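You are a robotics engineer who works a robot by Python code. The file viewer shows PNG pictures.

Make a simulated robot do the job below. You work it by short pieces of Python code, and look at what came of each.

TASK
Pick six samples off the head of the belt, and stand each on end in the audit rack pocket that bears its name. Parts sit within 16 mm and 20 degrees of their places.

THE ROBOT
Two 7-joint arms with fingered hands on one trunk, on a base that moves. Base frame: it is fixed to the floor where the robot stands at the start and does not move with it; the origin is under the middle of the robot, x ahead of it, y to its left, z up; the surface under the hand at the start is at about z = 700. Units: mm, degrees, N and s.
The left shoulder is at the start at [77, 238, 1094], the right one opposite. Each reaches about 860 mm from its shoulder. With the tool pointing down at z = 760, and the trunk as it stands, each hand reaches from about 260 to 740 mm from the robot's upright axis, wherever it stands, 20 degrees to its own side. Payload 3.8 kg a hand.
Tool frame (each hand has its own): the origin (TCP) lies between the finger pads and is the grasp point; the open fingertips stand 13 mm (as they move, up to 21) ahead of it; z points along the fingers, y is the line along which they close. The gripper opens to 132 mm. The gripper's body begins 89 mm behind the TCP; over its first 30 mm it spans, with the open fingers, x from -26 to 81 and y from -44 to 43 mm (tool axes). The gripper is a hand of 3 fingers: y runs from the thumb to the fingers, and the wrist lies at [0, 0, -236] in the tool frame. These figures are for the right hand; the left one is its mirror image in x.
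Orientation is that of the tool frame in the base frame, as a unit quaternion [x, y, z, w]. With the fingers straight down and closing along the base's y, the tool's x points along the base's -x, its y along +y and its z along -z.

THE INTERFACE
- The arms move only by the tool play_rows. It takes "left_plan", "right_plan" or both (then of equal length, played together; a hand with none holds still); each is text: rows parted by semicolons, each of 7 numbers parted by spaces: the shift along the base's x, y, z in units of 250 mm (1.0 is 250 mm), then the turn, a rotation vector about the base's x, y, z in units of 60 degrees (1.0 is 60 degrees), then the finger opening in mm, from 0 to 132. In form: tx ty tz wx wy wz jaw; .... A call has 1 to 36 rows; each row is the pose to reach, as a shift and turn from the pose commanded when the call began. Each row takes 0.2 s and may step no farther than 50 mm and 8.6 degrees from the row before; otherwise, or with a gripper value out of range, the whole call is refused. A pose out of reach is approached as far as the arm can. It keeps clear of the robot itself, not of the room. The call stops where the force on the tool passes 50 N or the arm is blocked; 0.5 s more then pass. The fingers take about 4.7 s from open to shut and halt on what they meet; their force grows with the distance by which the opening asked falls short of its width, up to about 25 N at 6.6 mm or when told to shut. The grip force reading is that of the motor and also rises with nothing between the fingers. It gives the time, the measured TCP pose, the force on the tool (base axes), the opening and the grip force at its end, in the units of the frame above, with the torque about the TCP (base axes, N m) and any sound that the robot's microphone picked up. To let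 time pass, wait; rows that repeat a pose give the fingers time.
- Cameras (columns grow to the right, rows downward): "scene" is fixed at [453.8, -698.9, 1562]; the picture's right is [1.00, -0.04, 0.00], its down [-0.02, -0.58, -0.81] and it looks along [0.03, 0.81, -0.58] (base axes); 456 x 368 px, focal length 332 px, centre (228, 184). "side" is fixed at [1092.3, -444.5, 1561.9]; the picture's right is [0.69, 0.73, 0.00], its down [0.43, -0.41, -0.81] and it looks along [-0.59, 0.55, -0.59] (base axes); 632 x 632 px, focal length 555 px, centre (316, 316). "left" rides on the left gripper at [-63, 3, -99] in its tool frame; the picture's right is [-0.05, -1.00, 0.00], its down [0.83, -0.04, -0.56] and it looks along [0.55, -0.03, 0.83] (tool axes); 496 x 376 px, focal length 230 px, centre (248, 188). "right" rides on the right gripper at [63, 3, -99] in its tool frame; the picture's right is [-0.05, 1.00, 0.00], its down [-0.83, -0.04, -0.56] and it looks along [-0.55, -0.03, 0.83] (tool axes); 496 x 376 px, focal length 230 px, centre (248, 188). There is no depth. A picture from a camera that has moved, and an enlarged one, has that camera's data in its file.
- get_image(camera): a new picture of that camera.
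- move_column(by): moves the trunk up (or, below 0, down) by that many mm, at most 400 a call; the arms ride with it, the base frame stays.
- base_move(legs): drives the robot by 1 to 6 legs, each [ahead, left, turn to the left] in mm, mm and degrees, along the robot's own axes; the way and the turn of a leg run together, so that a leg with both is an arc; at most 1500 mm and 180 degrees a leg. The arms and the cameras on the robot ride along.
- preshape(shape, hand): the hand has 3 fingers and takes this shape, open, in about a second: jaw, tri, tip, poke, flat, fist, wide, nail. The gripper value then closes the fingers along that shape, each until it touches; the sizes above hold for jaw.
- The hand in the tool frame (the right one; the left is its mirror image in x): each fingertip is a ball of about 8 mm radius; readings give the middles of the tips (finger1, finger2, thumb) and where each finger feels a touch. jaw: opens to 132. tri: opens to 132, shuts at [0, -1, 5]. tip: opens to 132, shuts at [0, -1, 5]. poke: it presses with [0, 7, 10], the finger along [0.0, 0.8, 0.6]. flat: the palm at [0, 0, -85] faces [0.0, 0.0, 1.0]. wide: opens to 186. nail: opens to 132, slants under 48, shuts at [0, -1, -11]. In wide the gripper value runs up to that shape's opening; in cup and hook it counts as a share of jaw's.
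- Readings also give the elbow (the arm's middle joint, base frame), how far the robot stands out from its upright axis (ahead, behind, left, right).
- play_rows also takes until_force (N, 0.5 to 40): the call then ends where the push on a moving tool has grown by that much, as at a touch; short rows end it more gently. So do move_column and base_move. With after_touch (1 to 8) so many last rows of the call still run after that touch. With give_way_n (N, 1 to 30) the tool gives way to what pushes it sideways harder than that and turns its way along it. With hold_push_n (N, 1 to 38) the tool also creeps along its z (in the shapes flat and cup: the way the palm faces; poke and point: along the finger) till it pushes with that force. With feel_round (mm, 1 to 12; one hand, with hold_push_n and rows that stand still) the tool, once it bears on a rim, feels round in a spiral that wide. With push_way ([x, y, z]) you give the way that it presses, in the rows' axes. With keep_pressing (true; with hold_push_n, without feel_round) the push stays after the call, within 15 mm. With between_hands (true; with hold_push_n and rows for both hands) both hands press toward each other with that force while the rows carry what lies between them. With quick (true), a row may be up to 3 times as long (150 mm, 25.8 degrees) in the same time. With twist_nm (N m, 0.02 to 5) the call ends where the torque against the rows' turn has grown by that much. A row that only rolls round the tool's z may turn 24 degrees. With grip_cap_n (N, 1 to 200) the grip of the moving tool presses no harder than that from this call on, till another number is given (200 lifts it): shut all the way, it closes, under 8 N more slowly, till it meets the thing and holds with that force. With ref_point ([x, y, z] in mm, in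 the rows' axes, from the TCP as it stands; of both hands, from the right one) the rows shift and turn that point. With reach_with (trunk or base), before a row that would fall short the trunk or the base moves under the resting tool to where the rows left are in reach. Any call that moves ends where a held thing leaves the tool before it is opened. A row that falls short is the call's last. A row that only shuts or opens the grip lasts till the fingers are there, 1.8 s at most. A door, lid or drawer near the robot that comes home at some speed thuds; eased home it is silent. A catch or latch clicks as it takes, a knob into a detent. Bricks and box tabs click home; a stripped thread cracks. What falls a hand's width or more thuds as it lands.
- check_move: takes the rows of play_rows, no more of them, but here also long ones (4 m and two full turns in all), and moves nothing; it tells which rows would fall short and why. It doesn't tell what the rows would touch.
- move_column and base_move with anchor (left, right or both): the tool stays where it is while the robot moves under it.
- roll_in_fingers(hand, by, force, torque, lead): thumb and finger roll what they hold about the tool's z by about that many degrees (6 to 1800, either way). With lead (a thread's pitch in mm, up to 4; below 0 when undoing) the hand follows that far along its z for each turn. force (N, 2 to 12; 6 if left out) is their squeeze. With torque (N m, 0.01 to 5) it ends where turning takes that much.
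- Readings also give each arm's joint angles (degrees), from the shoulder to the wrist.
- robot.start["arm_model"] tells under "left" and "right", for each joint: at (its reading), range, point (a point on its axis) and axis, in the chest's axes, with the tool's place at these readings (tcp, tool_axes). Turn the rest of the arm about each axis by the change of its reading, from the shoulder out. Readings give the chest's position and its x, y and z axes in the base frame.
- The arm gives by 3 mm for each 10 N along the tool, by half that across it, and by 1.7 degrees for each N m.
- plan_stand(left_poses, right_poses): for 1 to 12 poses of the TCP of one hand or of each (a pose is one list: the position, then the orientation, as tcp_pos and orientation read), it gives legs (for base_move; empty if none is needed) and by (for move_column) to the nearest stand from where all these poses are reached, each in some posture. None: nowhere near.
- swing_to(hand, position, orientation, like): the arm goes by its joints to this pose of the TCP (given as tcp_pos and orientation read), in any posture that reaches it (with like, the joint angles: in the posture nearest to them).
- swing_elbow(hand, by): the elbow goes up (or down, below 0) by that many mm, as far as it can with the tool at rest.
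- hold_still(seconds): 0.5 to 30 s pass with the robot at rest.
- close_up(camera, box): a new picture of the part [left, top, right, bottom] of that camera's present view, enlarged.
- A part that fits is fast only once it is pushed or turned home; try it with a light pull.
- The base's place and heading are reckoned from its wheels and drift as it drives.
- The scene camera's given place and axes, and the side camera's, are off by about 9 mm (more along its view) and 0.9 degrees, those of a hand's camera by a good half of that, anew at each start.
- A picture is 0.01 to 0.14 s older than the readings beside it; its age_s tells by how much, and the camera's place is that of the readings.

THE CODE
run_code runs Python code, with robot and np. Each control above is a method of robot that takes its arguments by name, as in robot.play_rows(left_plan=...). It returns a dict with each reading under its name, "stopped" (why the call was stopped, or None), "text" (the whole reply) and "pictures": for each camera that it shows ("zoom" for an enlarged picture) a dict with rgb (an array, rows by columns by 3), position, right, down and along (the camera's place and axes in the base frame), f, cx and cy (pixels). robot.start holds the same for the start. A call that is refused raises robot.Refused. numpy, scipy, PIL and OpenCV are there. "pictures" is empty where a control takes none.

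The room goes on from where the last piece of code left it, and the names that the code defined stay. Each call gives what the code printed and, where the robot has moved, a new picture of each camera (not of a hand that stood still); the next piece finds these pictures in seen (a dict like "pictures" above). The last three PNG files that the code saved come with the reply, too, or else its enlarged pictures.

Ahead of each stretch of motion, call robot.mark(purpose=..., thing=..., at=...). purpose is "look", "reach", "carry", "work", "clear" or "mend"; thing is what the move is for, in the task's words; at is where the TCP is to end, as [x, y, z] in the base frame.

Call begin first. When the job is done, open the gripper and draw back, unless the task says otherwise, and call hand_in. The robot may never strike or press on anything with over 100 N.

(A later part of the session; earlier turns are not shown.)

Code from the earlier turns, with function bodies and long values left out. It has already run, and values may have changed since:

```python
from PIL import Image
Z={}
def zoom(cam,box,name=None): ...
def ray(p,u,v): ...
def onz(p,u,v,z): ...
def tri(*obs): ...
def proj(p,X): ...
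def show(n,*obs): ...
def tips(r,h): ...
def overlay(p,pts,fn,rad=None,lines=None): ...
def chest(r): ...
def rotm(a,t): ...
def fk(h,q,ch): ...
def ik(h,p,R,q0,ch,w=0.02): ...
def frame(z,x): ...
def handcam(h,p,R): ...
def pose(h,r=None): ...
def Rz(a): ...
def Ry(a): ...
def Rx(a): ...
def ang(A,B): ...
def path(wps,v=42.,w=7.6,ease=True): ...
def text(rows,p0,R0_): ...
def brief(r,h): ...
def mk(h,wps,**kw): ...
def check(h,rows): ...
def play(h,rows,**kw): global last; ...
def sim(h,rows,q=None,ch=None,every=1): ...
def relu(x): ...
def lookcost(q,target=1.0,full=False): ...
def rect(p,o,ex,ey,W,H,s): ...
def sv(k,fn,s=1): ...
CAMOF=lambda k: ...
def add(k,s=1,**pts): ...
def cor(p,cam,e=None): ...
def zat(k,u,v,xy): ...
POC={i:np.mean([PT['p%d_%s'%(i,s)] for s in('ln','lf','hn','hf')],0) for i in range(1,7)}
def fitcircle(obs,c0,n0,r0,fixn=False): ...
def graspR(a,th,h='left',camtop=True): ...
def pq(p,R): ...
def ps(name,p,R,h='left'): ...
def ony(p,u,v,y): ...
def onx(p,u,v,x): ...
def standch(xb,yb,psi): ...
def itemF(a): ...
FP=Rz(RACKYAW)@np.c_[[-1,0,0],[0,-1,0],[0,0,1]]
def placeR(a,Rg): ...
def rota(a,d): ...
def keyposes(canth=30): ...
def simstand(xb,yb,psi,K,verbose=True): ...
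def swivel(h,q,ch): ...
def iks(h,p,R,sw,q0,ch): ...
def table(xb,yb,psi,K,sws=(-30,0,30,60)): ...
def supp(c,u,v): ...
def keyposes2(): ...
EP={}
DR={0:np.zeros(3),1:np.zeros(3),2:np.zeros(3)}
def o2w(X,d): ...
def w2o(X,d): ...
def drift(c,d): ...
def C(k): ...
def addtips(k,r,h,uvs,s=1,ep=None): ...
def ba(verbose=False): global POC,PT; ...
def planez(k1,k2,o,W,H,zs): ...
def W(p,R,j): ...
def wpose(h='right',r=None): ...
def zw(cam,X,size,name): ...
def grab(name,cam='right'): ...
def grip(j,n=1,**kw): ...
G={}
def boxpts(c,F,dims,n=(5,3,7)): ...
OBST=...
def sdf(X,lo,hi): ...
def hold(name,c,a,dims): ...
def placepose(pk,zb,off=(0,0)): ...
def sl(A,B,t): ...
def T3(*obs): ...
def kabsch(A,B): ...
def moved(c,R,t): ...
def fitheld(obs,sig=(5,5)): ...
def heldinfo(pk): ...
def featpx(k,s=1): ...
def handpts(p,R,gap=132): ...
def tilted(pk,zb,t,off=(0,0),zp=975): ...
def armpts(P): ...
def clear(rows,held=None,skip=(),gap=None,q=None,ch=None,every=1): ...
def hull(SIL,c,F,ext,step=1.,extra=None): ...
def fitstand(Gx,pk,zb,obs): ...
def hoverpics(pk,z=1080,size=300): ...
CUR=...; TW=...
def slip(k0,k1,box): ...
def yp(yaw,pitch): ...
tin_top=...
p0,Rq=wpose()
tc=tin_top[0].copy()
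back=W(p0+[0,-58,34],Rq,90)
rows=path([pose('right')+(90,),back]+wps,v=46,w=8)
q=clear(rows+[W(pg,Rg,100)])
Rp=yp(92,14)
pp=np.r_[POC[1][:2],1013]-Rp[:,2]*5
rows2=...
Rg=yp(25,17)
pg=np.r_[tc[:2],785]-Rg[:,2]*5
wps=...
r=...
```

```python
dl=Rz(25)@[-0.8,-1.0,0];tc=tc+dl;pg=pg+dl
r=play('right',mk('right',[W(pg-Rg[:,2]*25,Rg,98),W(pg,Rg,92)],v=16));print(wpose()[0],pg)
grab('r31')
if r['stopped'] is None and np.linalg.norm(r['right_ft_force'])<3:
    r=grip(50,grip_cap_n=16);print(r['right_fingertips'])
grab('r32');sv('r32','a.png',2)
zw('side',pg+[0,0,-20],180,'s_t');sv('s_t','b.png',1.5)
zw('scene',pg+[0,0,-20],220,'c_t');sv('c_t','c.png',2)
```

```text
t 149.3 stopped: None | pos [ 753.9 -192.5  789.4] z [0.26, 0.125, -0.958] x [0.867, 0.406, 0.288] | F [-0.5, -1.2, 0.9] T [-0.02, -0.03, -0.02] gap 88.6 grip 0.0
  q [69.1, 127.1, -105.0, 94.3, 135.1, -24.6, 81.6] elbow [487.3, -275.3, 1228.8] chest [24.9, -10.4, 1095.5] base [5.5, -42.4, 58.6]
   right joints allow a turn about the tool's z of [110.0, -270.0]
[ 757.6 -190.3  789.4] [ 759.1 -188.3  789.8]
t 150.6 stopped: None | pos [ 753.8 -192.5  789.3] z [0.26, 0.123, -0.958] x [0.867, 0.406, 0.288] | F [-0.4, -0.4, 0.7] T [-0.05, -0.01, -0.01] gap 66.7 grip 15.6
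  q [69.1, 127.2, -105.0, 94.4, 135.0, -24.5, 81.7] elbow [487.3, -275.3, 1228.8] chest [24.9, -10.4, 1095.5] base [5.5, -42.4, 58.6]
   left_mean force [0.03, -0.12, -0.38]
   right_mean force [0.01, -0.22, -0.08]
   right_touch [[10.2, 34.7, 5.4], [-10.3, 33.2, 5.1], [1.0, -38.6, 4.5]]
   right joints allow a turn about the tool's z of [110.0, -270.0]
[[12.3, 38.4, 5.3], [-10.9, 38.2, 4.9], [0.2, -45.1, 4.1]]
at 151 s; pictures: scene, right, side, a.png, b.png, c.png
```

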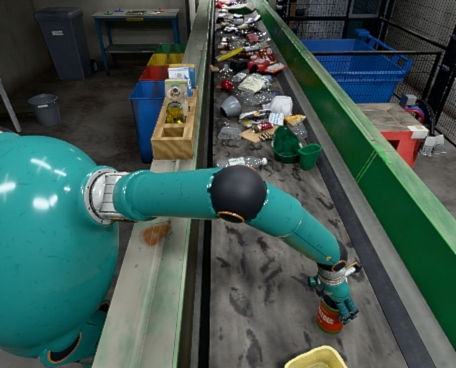

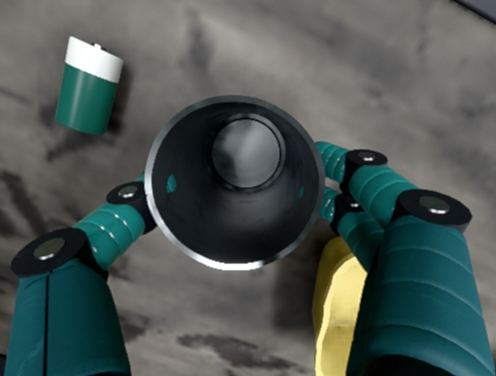

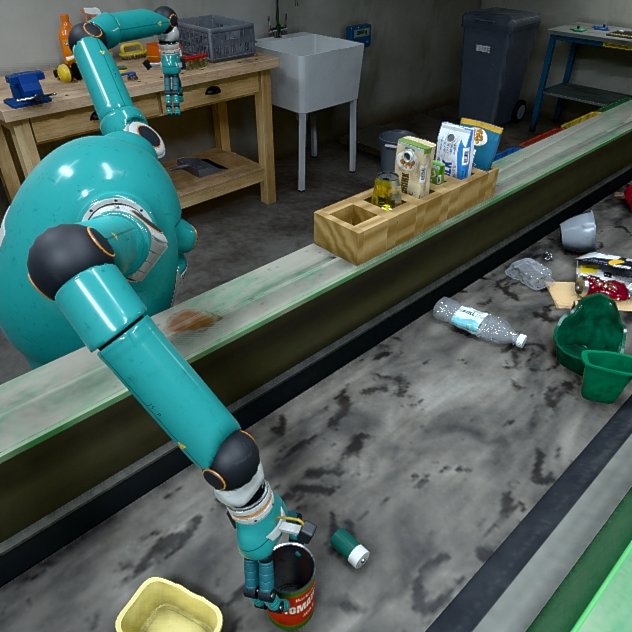

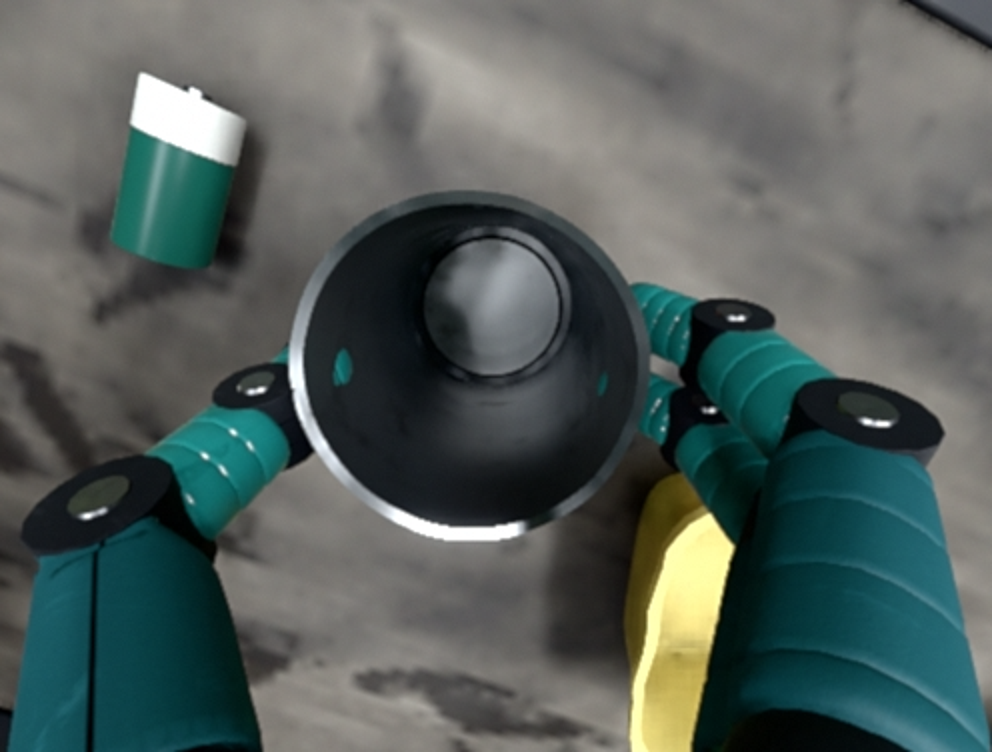

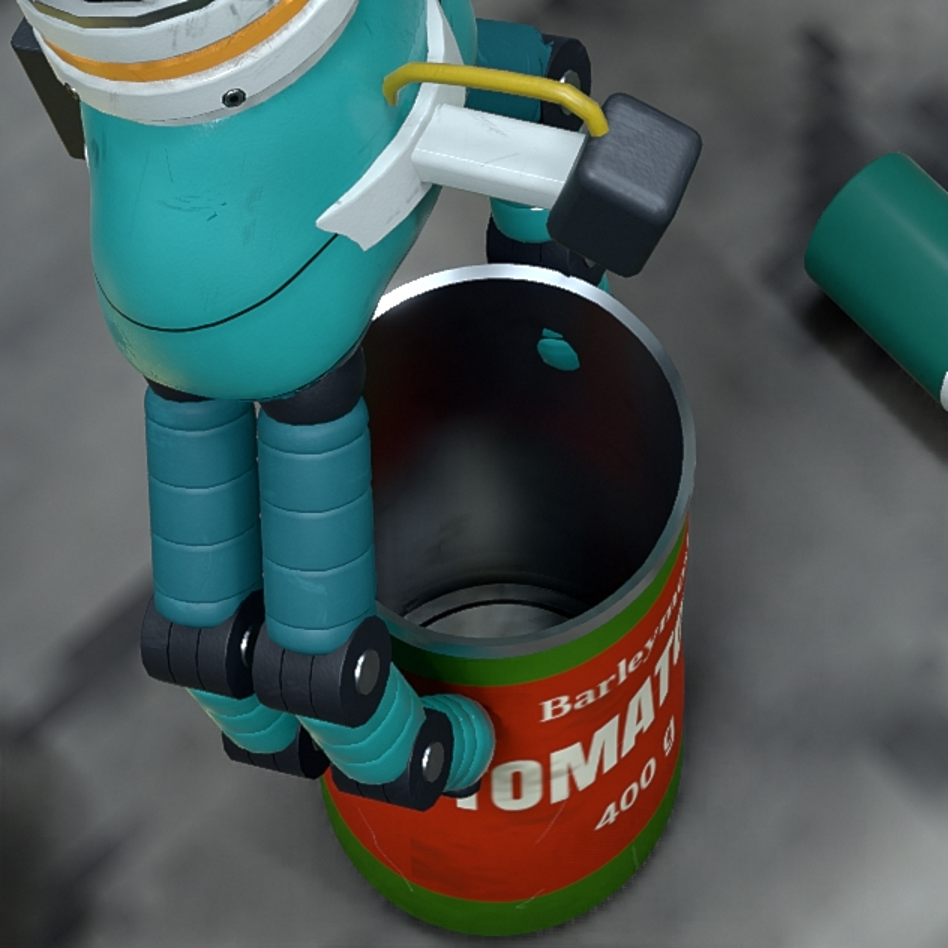

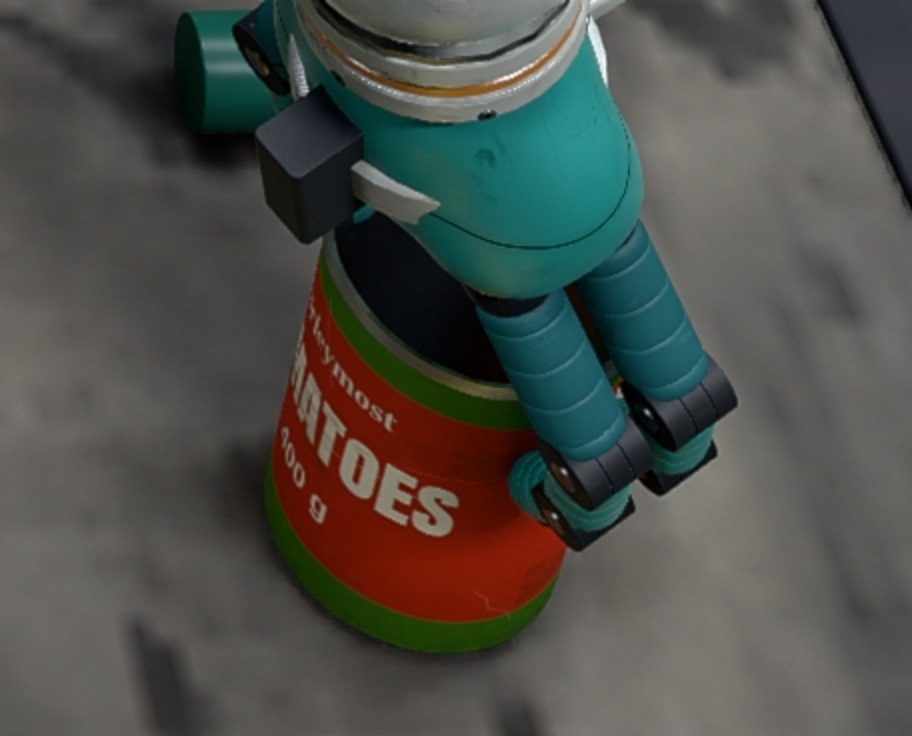

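```python
RIM=[(289,370),(470,189),(651,355),(470,542),(345,236),(600,242),(340,488),(598,490)]
tp=fitcircle([('r32',2,RIM),('s_t',1.5,[(500,263),(696,455),(400,292),(640,320)])],tc,[0,0,1],37.5,True)
bt=fitcircle([('s_t',1.5,[(500,936),(380,886),(630,880)]),('c_t',2,[(440,653),(310,595),(535,618)])],tc-[0,0,108],[0,0,1],36.4,True)
p_,R_=wpose();Ft=Rz(25)@np.c_[[0,1,0],[-1,0,0],[0,0,1]];cT=np.r_[(tp[0][:2]+bt[0][:2])/2,756]
G.clear();G.update(name='tin',c=R_.T@(cT-p_),F=R_.T@Ft,dims=np.array([75,75,112.]),feat=dict(top=R_.T@(tp[0]-p_),bot=R_.T@(bt[0]-p_)))
G['F']=G['F']@Rz(-10);G['pts']=boxpts(G['c'],G['F'],G['dims']);del OBST['tin']
ph,Rp=placepose(1,1002,(0,-2));pe,_=placepose(1,928);print(ph,np.round(Rp,2).tolist())
robot.mark(purpose='carry',thing='tomato tin',at=[float(x) for x in w2o(pe,DR[CUR])])
p0,Rq=wpose()
r=play('right',mk('right',[W(p0+[-2,4,45],Rq,50)],v=16))
grab('r33');print('slip px',slip('r32','r33',(205,108,292,196)))
p0,Rq=wpose()
wps=[W(p0+[-12,35,65],yp(29,16),50),W([640,70,1025],yp(55,16),50),W(ph+[70,-62,20],yp(92,19),50),W(ph,Rp,50)]
rows=mk('right',wps,v=38,w=6.5);check('right',rows);clear(rows,G['pts'],gap=70)
```

```text
circle [ 758.5 -185.   811. ] [0.0, 0.0, 1.0] 38.1 rms 0.75
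circle [ 760.1 -184.3  703.5] [-0.0, 0.0, 1.0] 36.4 rms 0.16
[ 301.   426.8 1091.3] [[-0.16, 0.99, -0.05], [0.94, 0.17, 0.28], [0.29, -0.0, -0.96]]
t 151.8 stopped: None | pos [ 750.7 -190.6  836.9] z [0.26, 0.123, -0.958] x [0.867, 0.406, 0.288] | F [0.9, 0.5, 0.1] T [-0.01, 0.01, -0.01] gap 66.4 grip 16.0
  q [67.3, 133.1, -98.3, 97.0, 132.7, -30.5, 84.2] elbow [466.4, -283.3, 1248.4] chest [24.8, -10.5, 1095.5] base [5.5, -42.4, 58.6]
   right_touch [[10.7, 33.7, 5.5], [-9.8, 31.4, 6.4], [1.1, -38.7, 4.1]]
   right joints allow a turn about the tool's z of [110.0, -270.0]
slip px (0, 0, 0.98)
24 rows: every row is in reach
right fingertips at the last pose, as now bent (base frame): [[336.0, 446.0, 1089.0], [339.0, 423.0, 1082.0], [255.0, 421.0, 1087.0]]
0 [ 752. -181.  854.] [ 67. 135. -95.  98. 132. -33.  85.] e0 elbz 1259  hand 81 tub; arm 145 ledge; obj 52 battery;
1 [ 746. -164.  888.] [ 66. 138. -89. 100. 131. -38.  86.] e0 elbz 1272  hand 115 tub; arm 144 ledge; obj 67 battery;
2 [ 737. -140.  915.] [ 65. 140. -83. 102. 130. -43.  88.] e0 elbz 1281  hand 151 tub; arm 144 ledge; obj 89 battery;
3 [ 726. -112.  938.] [ 65. 141. -77. 104. 128. -46.  89.] e0 elbz 1288  hand 188 tub; arm 144 ledge; obj 112 battery;
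4 [714. -81. 957.] [ 64. 142. -71. 106. 128. -49.  91.] e0 elbz 1292  hand 208 battery; arm 144 ledge; obj 131 battery;
5 [701. -50. 974.] [ 63. 142. -65. 108. 127. -52.  93.] e0 elbz 1295  hand 222 battery; arm 144 ledge; obj 148 battery;
6 [686. -18. 989.] [ 62. 141. -58. 109. 126. -55.  95.] e0 elbz 1295  hand 237 battery; arm 144 ledge; obj 164 battery;
7 [ 671.   14. 1003.] [ 61. 139. -51. 110. 125. -58.  98.] e0 elbz 1294  hand 252 battery; arm 143 ledge; obj 182 battery;
8 [ 654.   45. 1015.] [ 59. 137. -44. 110. 124. -62. 101.] e0 elbz 1291  hand 247 ledge; arm 143 ledge; obj 205 battery;
9 [ 636.   76. 1027.] [ 57. 133. -35. 110. 123. -65. 104.] e0 elbz 1285  hand 237 ledge; arm 143 ledge; obj 199 ledge;
10 [ 616.  106. 1039.] [ 53. 130. -25. 110. 121. -69. 107.] e0 elbz 1277  hand 226 ledge; arm 142 ledge; obj 182 ledge;
11 [ 594.  135. 1051.] [ 43. 128. -11. 109. 122. -70. 108.] e0 elbz 1278  hand 216 ledge; arm 141 ledge; obj 165 ledge;
12 [ 571.  163. 1062.] [ 31. 132.   1. 108. 126. -68. 107.] e0 elbz 1298  hand 206 ledge; arm 140 ledge; obj 149 ledge;
13 [ 547.  191. 1072.] [ 23. 137.   9. 106. 131. -66. 105.] e0 elbz 1316  hand 198 ledge; arm 140 ledge; obj 135 ledge;
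14 [ 522.  218. 1082.] [ 17. 141.  16. 104. 135. -64. 104.] e0 elbz 1330  hand 191 rack; arm 140 ledge; obj 123 ledge;
15 [ 496.  244. 1090.] [ 13. 145.  21. 102. 138. -63. 102.] e0 elbz 1341  hand 165 rack; arm 140 ledge; obj 115 ledge;
16 [ 470.  270. 1098.] [  5. 146.  32.  99. 136. -65. 104.] e0 elbz 1337  hand 143 rack; arm 141 ledge; obj 88 rack;
17 [ 443.  296. 1104.] [ -5. 146.  47.  96. 131. -69. 107.] e0 elbz 1324  hand 127 rack; arm 143 ledge; obj 55 rack;
18 [ 415.  322. 1108.] [-23. 146.  73.  92. 121. -77. 113.] e0 elbz 1291  hand 118 rack; arm 146 ledge; obj 35 rack;
19 [ 388.  348. 1111.] [-35. 146.  90.  93. 113. -80. 115.] e20 elbz 1263  hand 114 rack; arm 150 ledge; obj 37 rack;
20 [ 361.  375. 1111.] [-36. 146.  90.  96. 113. -76. 114.] e46 elbz 1262  hand 111 rack; arm 150 ledge; obj 35 rack;
21 [ 333.  400. 1104.] [-37. 146.  90.  98. 113. -72. 113.] e73 elbz 1260  hand 101 rack; arm 150 ledge; obj 27 rack;
22 [ 312.  417. 1096.] [-38. 146.  90. 100. 113. -68. 113.] e93 elbz 1257  hand 76 canS; arm 151 ledge; obj 20 rack;
23 [ 301.  427. 1091.] [-38. 146.  90. 101. 113. -67. 112.] e104 elbz 1255  hand 63 canS; arm 151 ledge; obj 15 rack;
at 152 s; pictures: scene, right, side
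```

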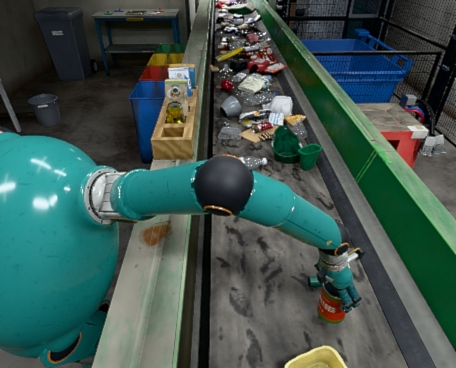

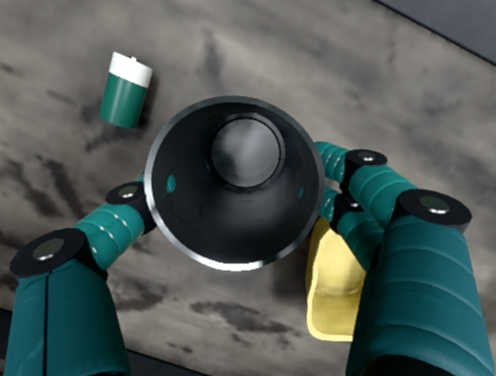

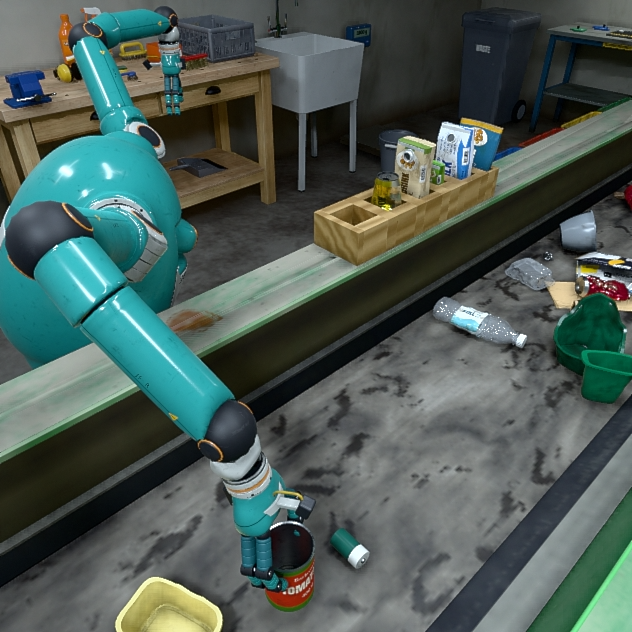

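```python
wps=[W(p0+[-6,45,45],yp(30,14),50),W([675,90,955],yp(55,10),50),W([540,265,1065],yp(78,16),50),W(ph+[75,-48,18],yp(93,19),50),W(ph,Rp,50)]
rows=mk('right',wps,v=38,w=6.5);check('right',rows);clear(rows,G['pts'],gap=70)
```

```text
25 rows: every row is in reach
right fingertips at the last pose, as now bent (base frame): [[336.0, 446.0, 1089.0], [339.0, 423.0, 1082.0], [255.0, 421.0, 1087.0]]
0 [ 753. -177.  851.] [ 67. 134. -95.  97. 132. -34.  85.] e0 elbz 1256  hand 82 tub; arm 145 ledge; obj 47 battery;
1 [ 750. -151.  877.] [ 65. 135. -88.  98. 129. -40.  88.] e0 elbz 1263  hand 118 tub; arm 144 ledge; obj 51 battery;
2 [ 744. -119.  894.] [ 64. 135. -81.  99. 127. -45.  90.] e0 elbz 1265  hand 144 battery; arm 144 ledge; obj 65 battery;
3 [736. -86. 906.] [ 64. 134. -75. 101. 124. -48.  93.] e0 elbz 1265  hand 157 battery; arm 144 ledge; obj 77 battery;
4 [727. -52. 916.] [ 63. 132. -69. 102. 121. -52.  96.] e0 elbz 1261  hand 164 battery; arm 144 ledge; obj 87 battery;
5 [716. -17. 924.] [ 63. 129. -63. 102. 118. -56.  99.] e0 elbz 1254  hand 172 battery; arm 144 ledge; obj 97 battery;
6 [705.  16. 932.] [ 63. 126. -57. 103. 115. -61. 102.] e0 elbz 1244  hand 182 battery; arm 144 ledge; obj 111 battery;
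7 [692.  50. 941.] [ 65. 121. -51. 103. 112. -66. 105.] e0 elbz 1229  hand 198 battery; arm 144 ledge; obj 131 battery;
8 [679.  82. 952.] [ 67. 116. -46. 102. 108. -73. 107.] e0 elbz 1210  hand 220 battery; arm 145 ledge; obj 156 belt;
9 [664. 112. 966.] [ 70. 111. -43. 102. 105. -79. 109.] e0 elbz 1193  hand 233 ledge; arm 146 ledge; obj 170 belt;
10 [647. 140. 982.] [ 75. 106. -40. 102. 103. -84. 110.] e0 elbz 1179  hand 223 ledge; arm 147 ledge; obj 188 belt;
11 [ 629.  166. 1000.] [ 79. 101. -39. 102. 101. -89. 112.] e0 elbz 1167  hand 213 ledge; arm 148 ledge; obj 186 ledge;
12 [ 609.  192. 1018.] [ 85.  96. -38. 102.  99. -94. 113.] e0 elbz 1159  hand 206 ledge; arm 149 ledge; obj 170 ledge;
13 [ 588.  216. 1035.] [ 90.  91. -38. 101.  97. -98. 114.] e0 elbz 1154  hand 200 ledge; arm 151 ledge; obj 154 ledge;
14 [ 565.  240. 1051.] [  94.   86.  -38.  101.   96. -101.  115.] e0 elbz 1152  hand 190 rack; arm 152 ledge; obj 140 ledge;
15 [ 541.  264. 1065.] [  98.   81.  -39.  100.   95. -103.  116.] e0 elbz 1152  hand 167 rack; arm 154 ledge; obj 127 ledge;
16 [ 515.  287. 1076.] [ 102.   77.  -40.   99.   95. -104.  117.] e0 elbz 1153  hand 143 rack; arm 155 ledge; obj 115 ledge;
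17 [ 487.  308. 1086.] [ 106.   72.  -41.   98.   94. -105.  118.] e0 elbz 1157  hand 124 rack; arm 156 ledge; obj 85 rack;
18 [ 457.  327. 1096.] [ 109.   67.  -42.   97.   93. -106.  119.] e0 elbz 1162  hand 112 rack; arm 157 ledge; obj 56 rack;
19 [ 427.  346. 1104.] [ 112.   63.  -43.   96.   93. -106.  120.] e0 elbz 1167  hand 107 rack; arm 158 ledge; obj 33 rack;
20 [ 396.  366. 1108.] [ 114.   58.  -44.   94.   92. -106.  121.] e0 elbz 1171  hand 109 rack; arm 159 ledge; obj 33 rack;
21 [ 366.  386. 1109.] [ 116.   53.  -46.   91.   91. -105.  121.] e0 elbz 1174  hand 110 rack; arm 160 ledge; obj 33 rack;
22 [ 335.  405. 1103.] [ 118.   48.  -48.   88.   90. -105.  120.] e0 elbz 1175  hand 98 canS; arm 160 ledge; obj 27 rack;
23 [ 313.  419. 1096.] [ 119.   44.  -49.   85.   89. -104.  119.] e0 elbz 1175  hand 74 canS; arm 161 ledge; obj 20 rack;
24 [ 301.  427. 1091.] [ 119.   42.  -50.   84.   89. -104.  119.] e0 elbz 1174  hand 63 canS; arm 161 ledge; obj 15 rack;
at 152 s; pictures: scene, side
```

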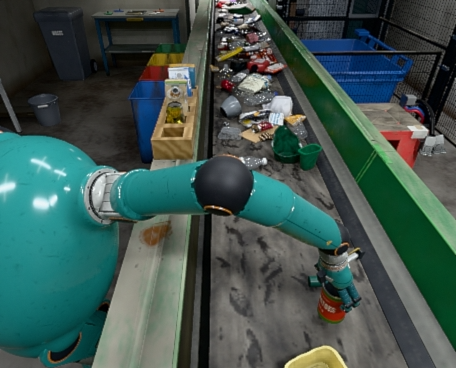

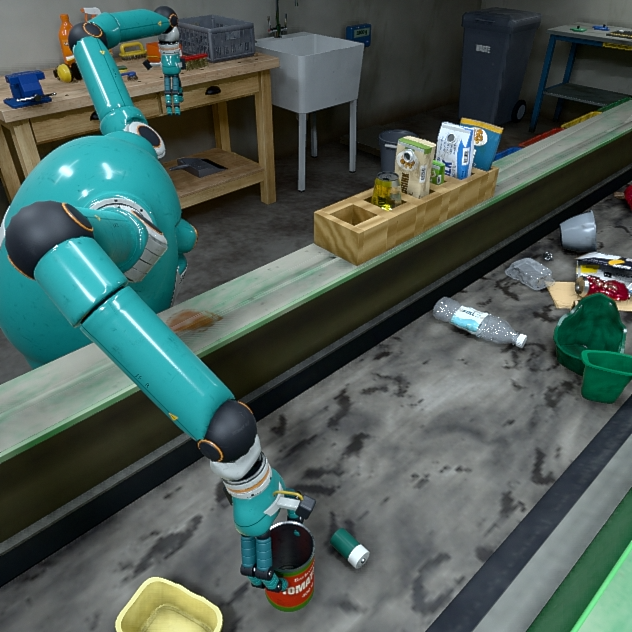

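```python
r=play('right',rows); heldinfo(1); hoverpics(1,1050,240)
```

```text
t 157.1 stopped: None | pos [ 299.1  427.  1089.1] z [-0.043, 0.291, -0.956] x [-0.155, 0.943, 0.294] | F [-0.1, 0.2, -0.3] T [-0.01, 0.0, -0.01] gap 66.3 grip 16.2
  q [120.8, 43.3, -53.2, 84.3, 90.8, -100.8, 119.0] elbow [464.1, 138.2, 1182.9] chest [24.7, -10.4, 1096.1] base [5.5, -42.4, 58.6]
   right_touch [[11.3, 34.2, 5.0], [-10.2, 32.6, 5.7], [0.8, -38.8, 3.8]]
   right joints allow a turn about the tool's z of [50.0, -290.0]
bottom centre [296.6 432.  999.8] off pocket [ 0.6 -0.1] turn off (x,y,z) [ 0.4 -0.2 -0.3]
r_t {'top': (471, 387), 'bot': (487, 307)}
s_t {'top': (489, 251), 'bot': (478, 651)}
c_t {'top': (445, 189), 'bot': (481, 505)}
pocket in hand cam {'ln': [396.0, 374.0], 'hn': [559.0, 395.0], 'lf': [409.0, 203.0], 'hf': [586.0, 226.0]}
at 157 s; pictures: scene, right, side, a.png, b.png, c.png
```

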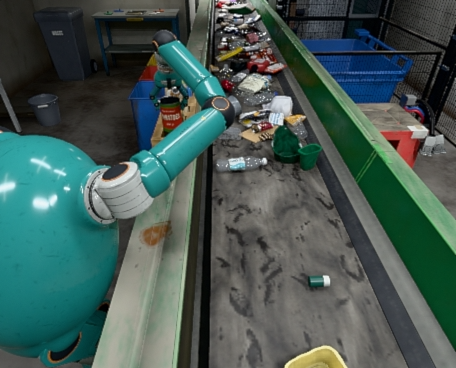

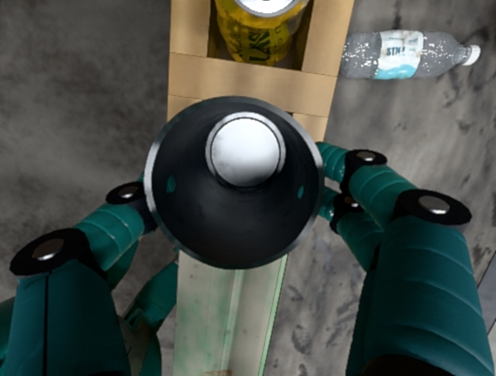

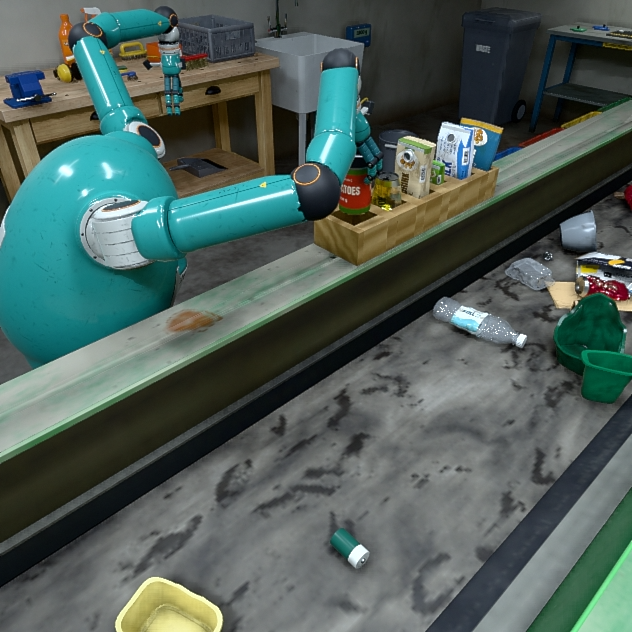

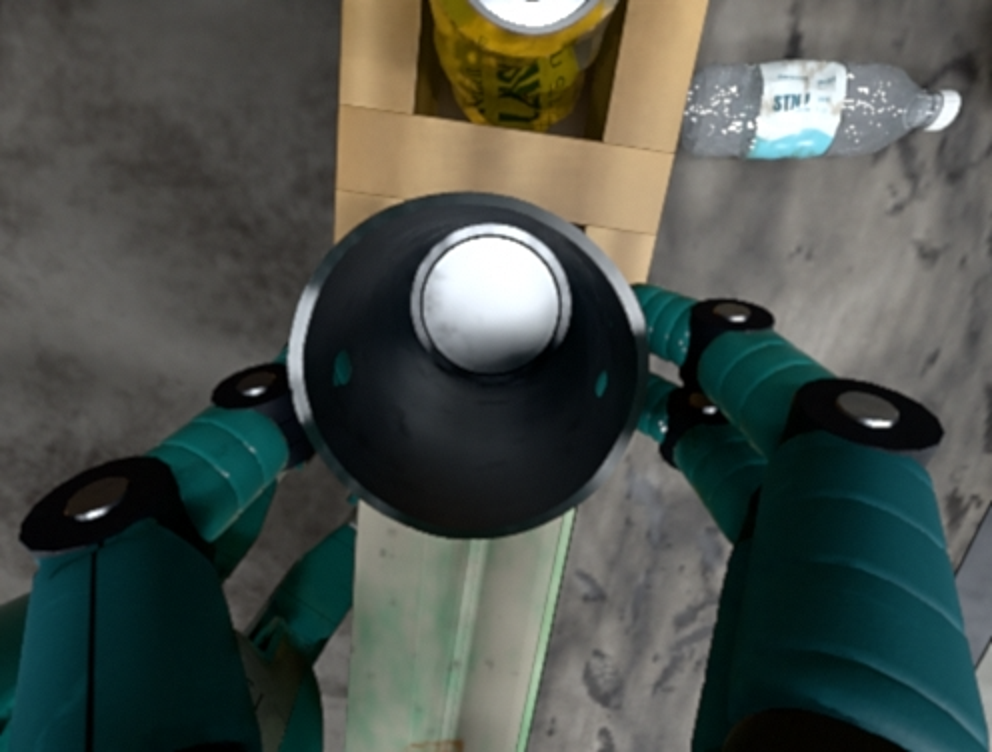

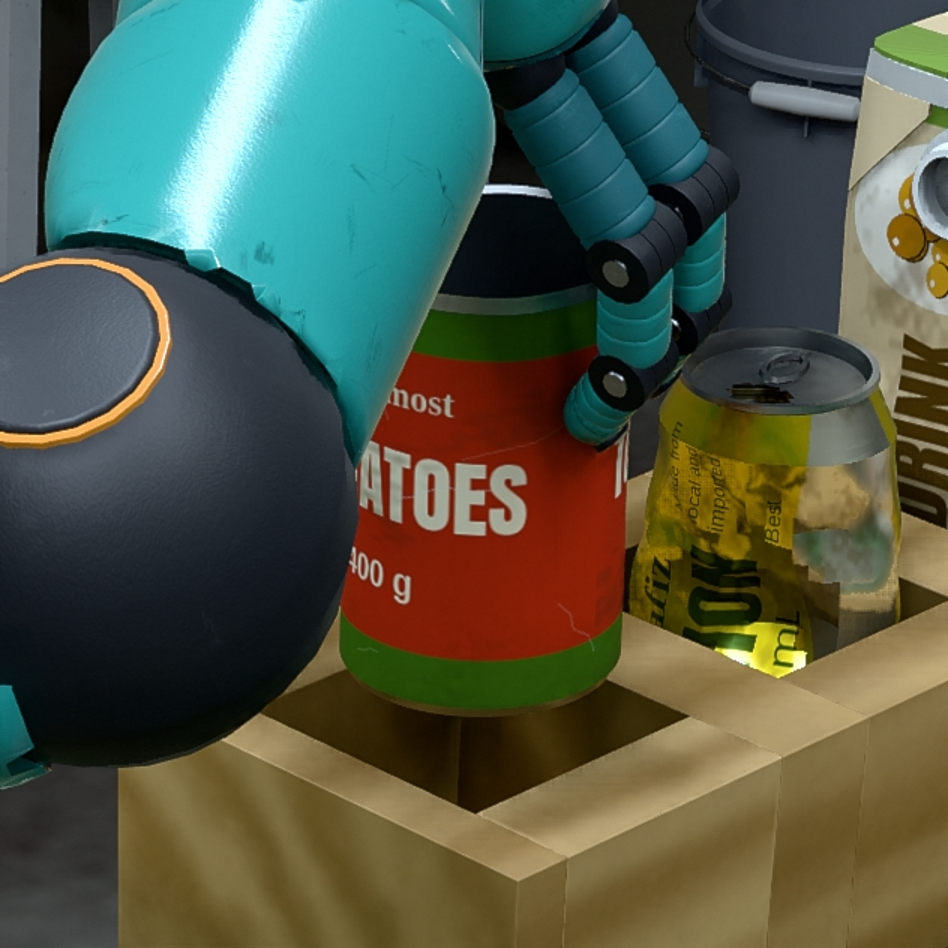

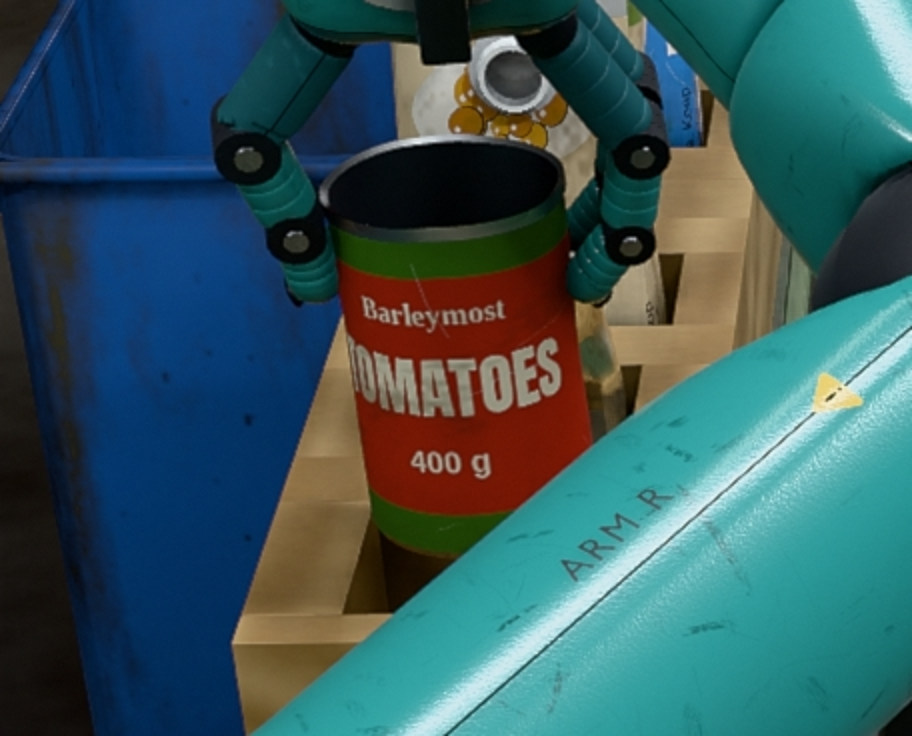

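```python
print(RIM); print({k:(v if k!='pts' else np.shape(v)) for k,v in G.items()})
print(POC[1])
```

```text
[(289, 370), (470, 189), (651, 355), (470, 542), (345, 236), (600, 242), (340, 488), (598, 490)]
{'name': 'tin', 'c': array([-5.7, -4.4, 33.1]), 'F': array([[ 0.2, -0.9,  0.3],
       [-1. , -0.2, -0. ],
       [ 0.1, -0.3, -1. ]]), 'dims': array([ 75.,  75., 112.]), 'feat': {'top': array([  9.3,  -4.4, -19.9]), 'bot': array([-20. ,  -4.3,  83.6])}, 'pts': (105, 3)}
[296.  432.1 985.6]
at 157 s; pictures: none, as the robot has not moved
```

```python
p,R=wpose();top0=p+R@G['feat']['top'];bot0=p+R@G['feat']['bot'];print(top0,bot0)
obsT=[('r_t',2,[(288,370),(470,191),(649,355),(470,538),(345,238),(600,244),(340,486),(598,488)]),
      ('s_t',1.5,[(515,184),(548,189),(445,296),(490,299),(550,294)]),
      ('c_t',2,[(319,195),(440,136),(566,175),(420,232),(500,220),(370,152),(520,143)])]
ct,nt,rt=fitcircle(obsT,top0,[0,0,1],37.5)
obsB=[('r_t',2,[(411,300),(491,223),(572,300),(491,376)]),]
obsB2=[('s_t',1.5,[(358,683),(410,707),(480,716),(550,708),(600,685)]),('c_t',2,[(385,540),(420,555),(445,557)])]
cb,nb,rb=fitcircle(obsB2,bot0,[0,0,1],36.4,fixn=True)
print('hand cam bottom centre',onz(C('r_t'),491.5/2+.25,299.5/2+.25,bot0[2]+2))
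from PIL import ImageDraw
def ov(k,s,fn,circs,sq):
    im=Image.fromarray(Z[k]['rgb']);im=im.resize((int(im.width*s),int(im.height*s)),Image.BICUBIC);d=ImageDraw.Draw(im);c=C(k)
    th=np.linspace(0,2*np.pi,60)
    for cc,r in circs:
        P=cc+r*np.c_[np.cos(th),np.sin(th),0*th];uv=proj(c,P)*s-.5
        for u,v in uv: d.ellipse([u-1,v-1,u+1,v+1],fill=(255,0,255))
    uv=proj(c,sq)*s-.5;d.line([tuple(x) for x in uv]+[tuple(uv[0])],fill=(255,255,0))
    im.save(fn)
sq=POC[1]+np.array([[-40.5,-40.2,0],[40.5,-40.2,0],[40.5,40.2,0],[-40.5,40.2,0]])@FP.T
for k,s,fn in (('r_t',2,'a.png'),('s_t',1.5,'b.png'),('c_t',2,'c.png')): ov(k,s,fn,[(ct,rt),(cb,rb)],sq)
```

```text
[ 296.3  430.3 1110.8] [ 296.5  432.9 1003.3]
circle [ 295.8  431.4 1112.7] [-0.01, -0.01, 1.0] 37.4 rms 0.35
circle [ 296.   433.1 1001.8] [-0.0, -0.0, 1.0] 35.3 rms 0.13
hand cam bottom centre [ 298.1  436.4 1005.3]
at 157 s; pictures: a.png, b.png, c.png
```

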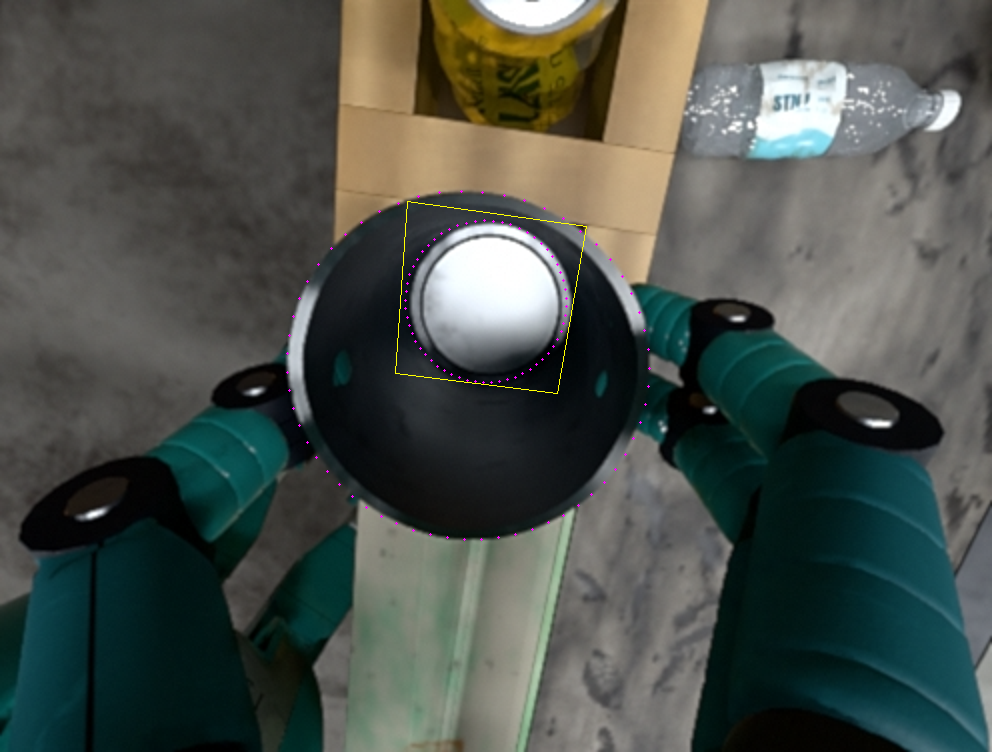

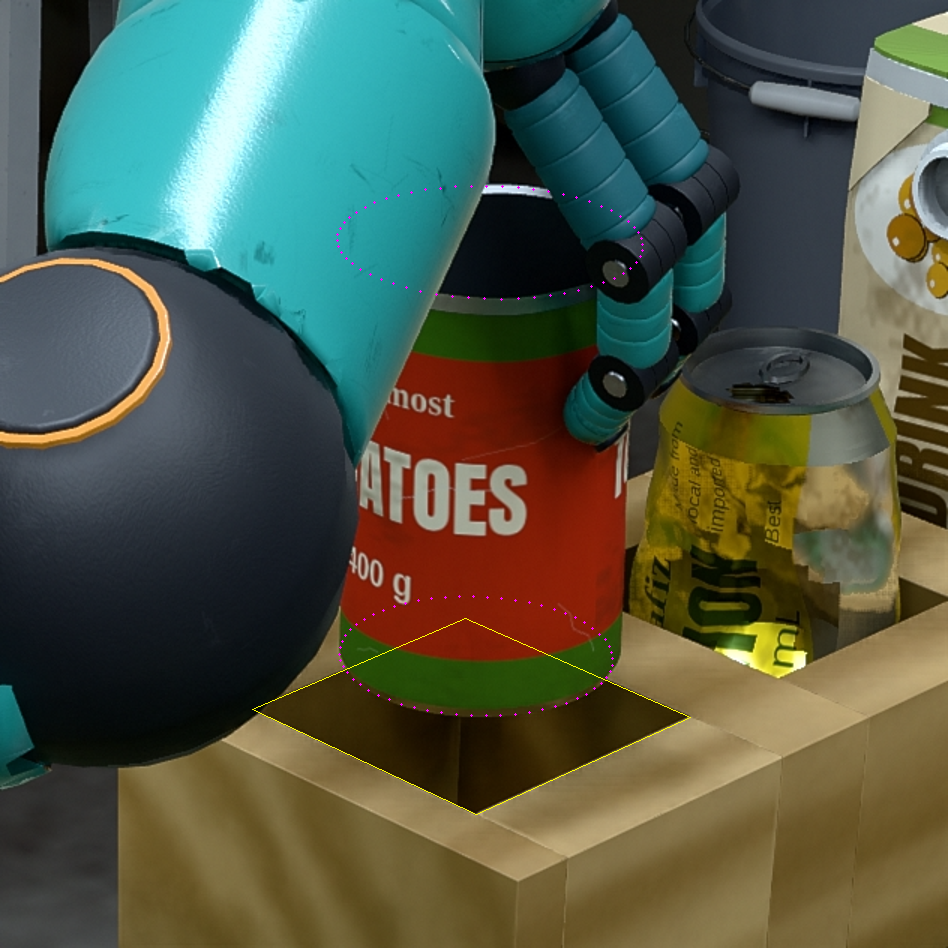

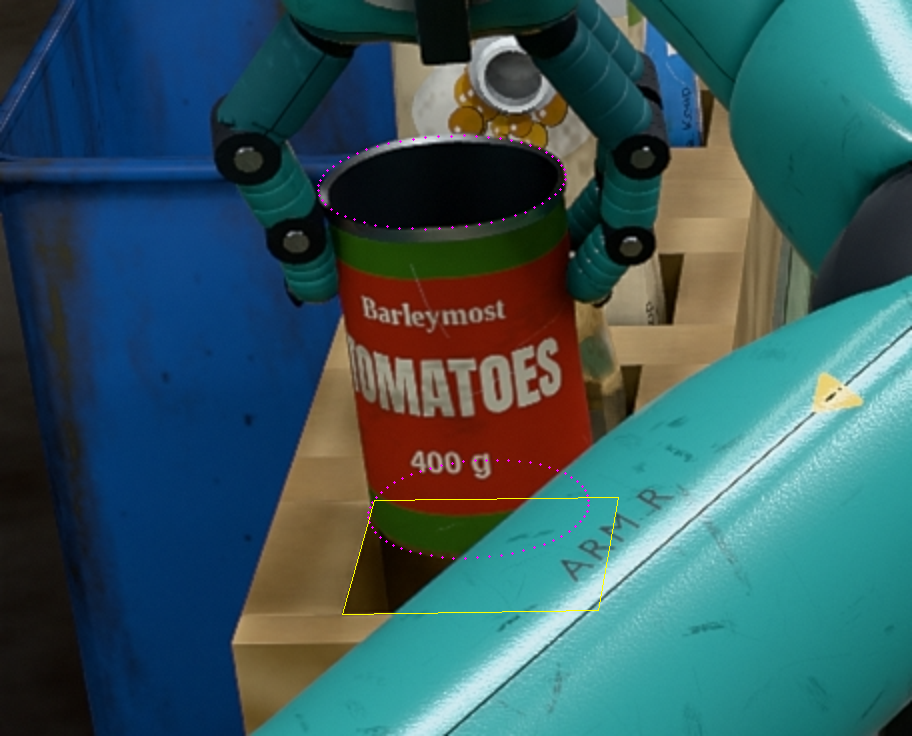

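```python
p,R=wpose();b=np.array([297.2,434.0,1001.3]);t=ct.copy();ax=(t-b)/np.linalg.norm(t-b)
Fw=R@G['F'];x=Fw[:,0]-ax*(Fw[:,0]@ax);x/=np.linalg.norm(x);Fw=np.c_[x,np.cross(ax,x),ax]
G['F']=R.T@Fw;G['c']=R.T@((b+t)/2-p);G['dims']=np.array([75,75,111.5])
heldinfo(1)
p1,Re=placepose(1,990);p2,_=placepose(1,926.5)
rows=mk('right',[W(p1,Re,50),W(p2,Re,50)],v=10)
check('right',rows);clear(rows,None,gap=66,every=3)
robot.mark(purpose='carry',thing='tomato tin',at=W(p2,Re,50)[0].tolist())
r=play('right',rows,until_force=3);heldinfo(1);print(r['text'][-300:])
hoverpics(1,1010,240)
```

```text
bottom centre [ 297.2  434.  1001.3] off pocket [1.2 1.9] turn off (x,y,z) [ 1.3 -0.7 -0.3]
9 rows: every row is in reach
right fingertips at the last pose, as now bent (base frame): [[336.0, 446.0, 1014.0], [339.0, 423.0, 1007.0], [255.0, 421.0, 1013.0]]
0 [ 301.  428. 1084.] [ 120.   43.  -53.   84.   91. -101.  119.] e0 elbz 1180  hand 58 canS; arm 162 ledge;
3 [ 301.  428. 1055.] [117.  43. -54.  87.  90. -99. 120.] e0 elbz 1164  hand 51 canS; arm 161 ledge;
6 [ 301.  428. 1026.] [114.  44. -55.  89.  88. -96. 120.] e0 elbz 1147  hand 23 rack; arm 160 ledge;
8 [ 301.  428. 1014.] [113.  44. -56.  90.  87. -95. 121.] e0 elbz 1141  hand 11 rack; arm 159 ledge;
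t 160.4 stopped: None | pos [ 299.9  427.4 1017.9] z [-0.059, 0.265, -0.962] x [-0.157, 0.95, 0.271] | F [-0.2, -0.6, -0.4] T [0.02, 0.02, -0.01] gap 65.9 grip 16.3
  q [113.3, 43.9, -56.0, 89.6, 87.8, -95.3, 120.1] elbow [474.9, 135.4, 1144.4] chest [24.2, -9.4, 1096.7] base [5.5, -42.4, 58.6]
   right_touch [[10.9, 33.3, 4.8], [-10.6, 32.2, 5.9], [0.8, -40.2, 4.3]]
   right joints allow a turn about the tool's z of [50.0, -290.0]
bottom centre [296.7 432.  930. ] off pocket [ 0.7 -0.1] turn off (x,y,z) [-0.2  0.1  0.1]
low a turn about the tool's z of: [50.0, -290.0]
trunk travel left (down, up): [-395.0, 87.0]
robot x, y, heading: [5.5, -42.4, 58.6]
stands out: [606.0, 280.0, 792.0, 384.0]
chest position: [24.2, -9.4, 1096.7]
chest axes: [[0.4703, 0.7805, -0.412], [-0.8565, 0.5161, 0.0], [0.2127, 0.3528, 0.9112]]
r_t {'top': (467, 391), 'bot': (485, 307)}
s_t {'top': (482, 368), 'bot': (460, 751)}
c_t {'top': (455, 292), 'bot': (483, 595)}
pocket in hand cam {'ln': [346.0, 428.0], 'hn': [580.0, 460.0], 'lf': [356.0, 177.0], 'hf': [629.0, 216.0]}
at 160 s; pictures: scene, right, side, a.png, b.png, c.png
```

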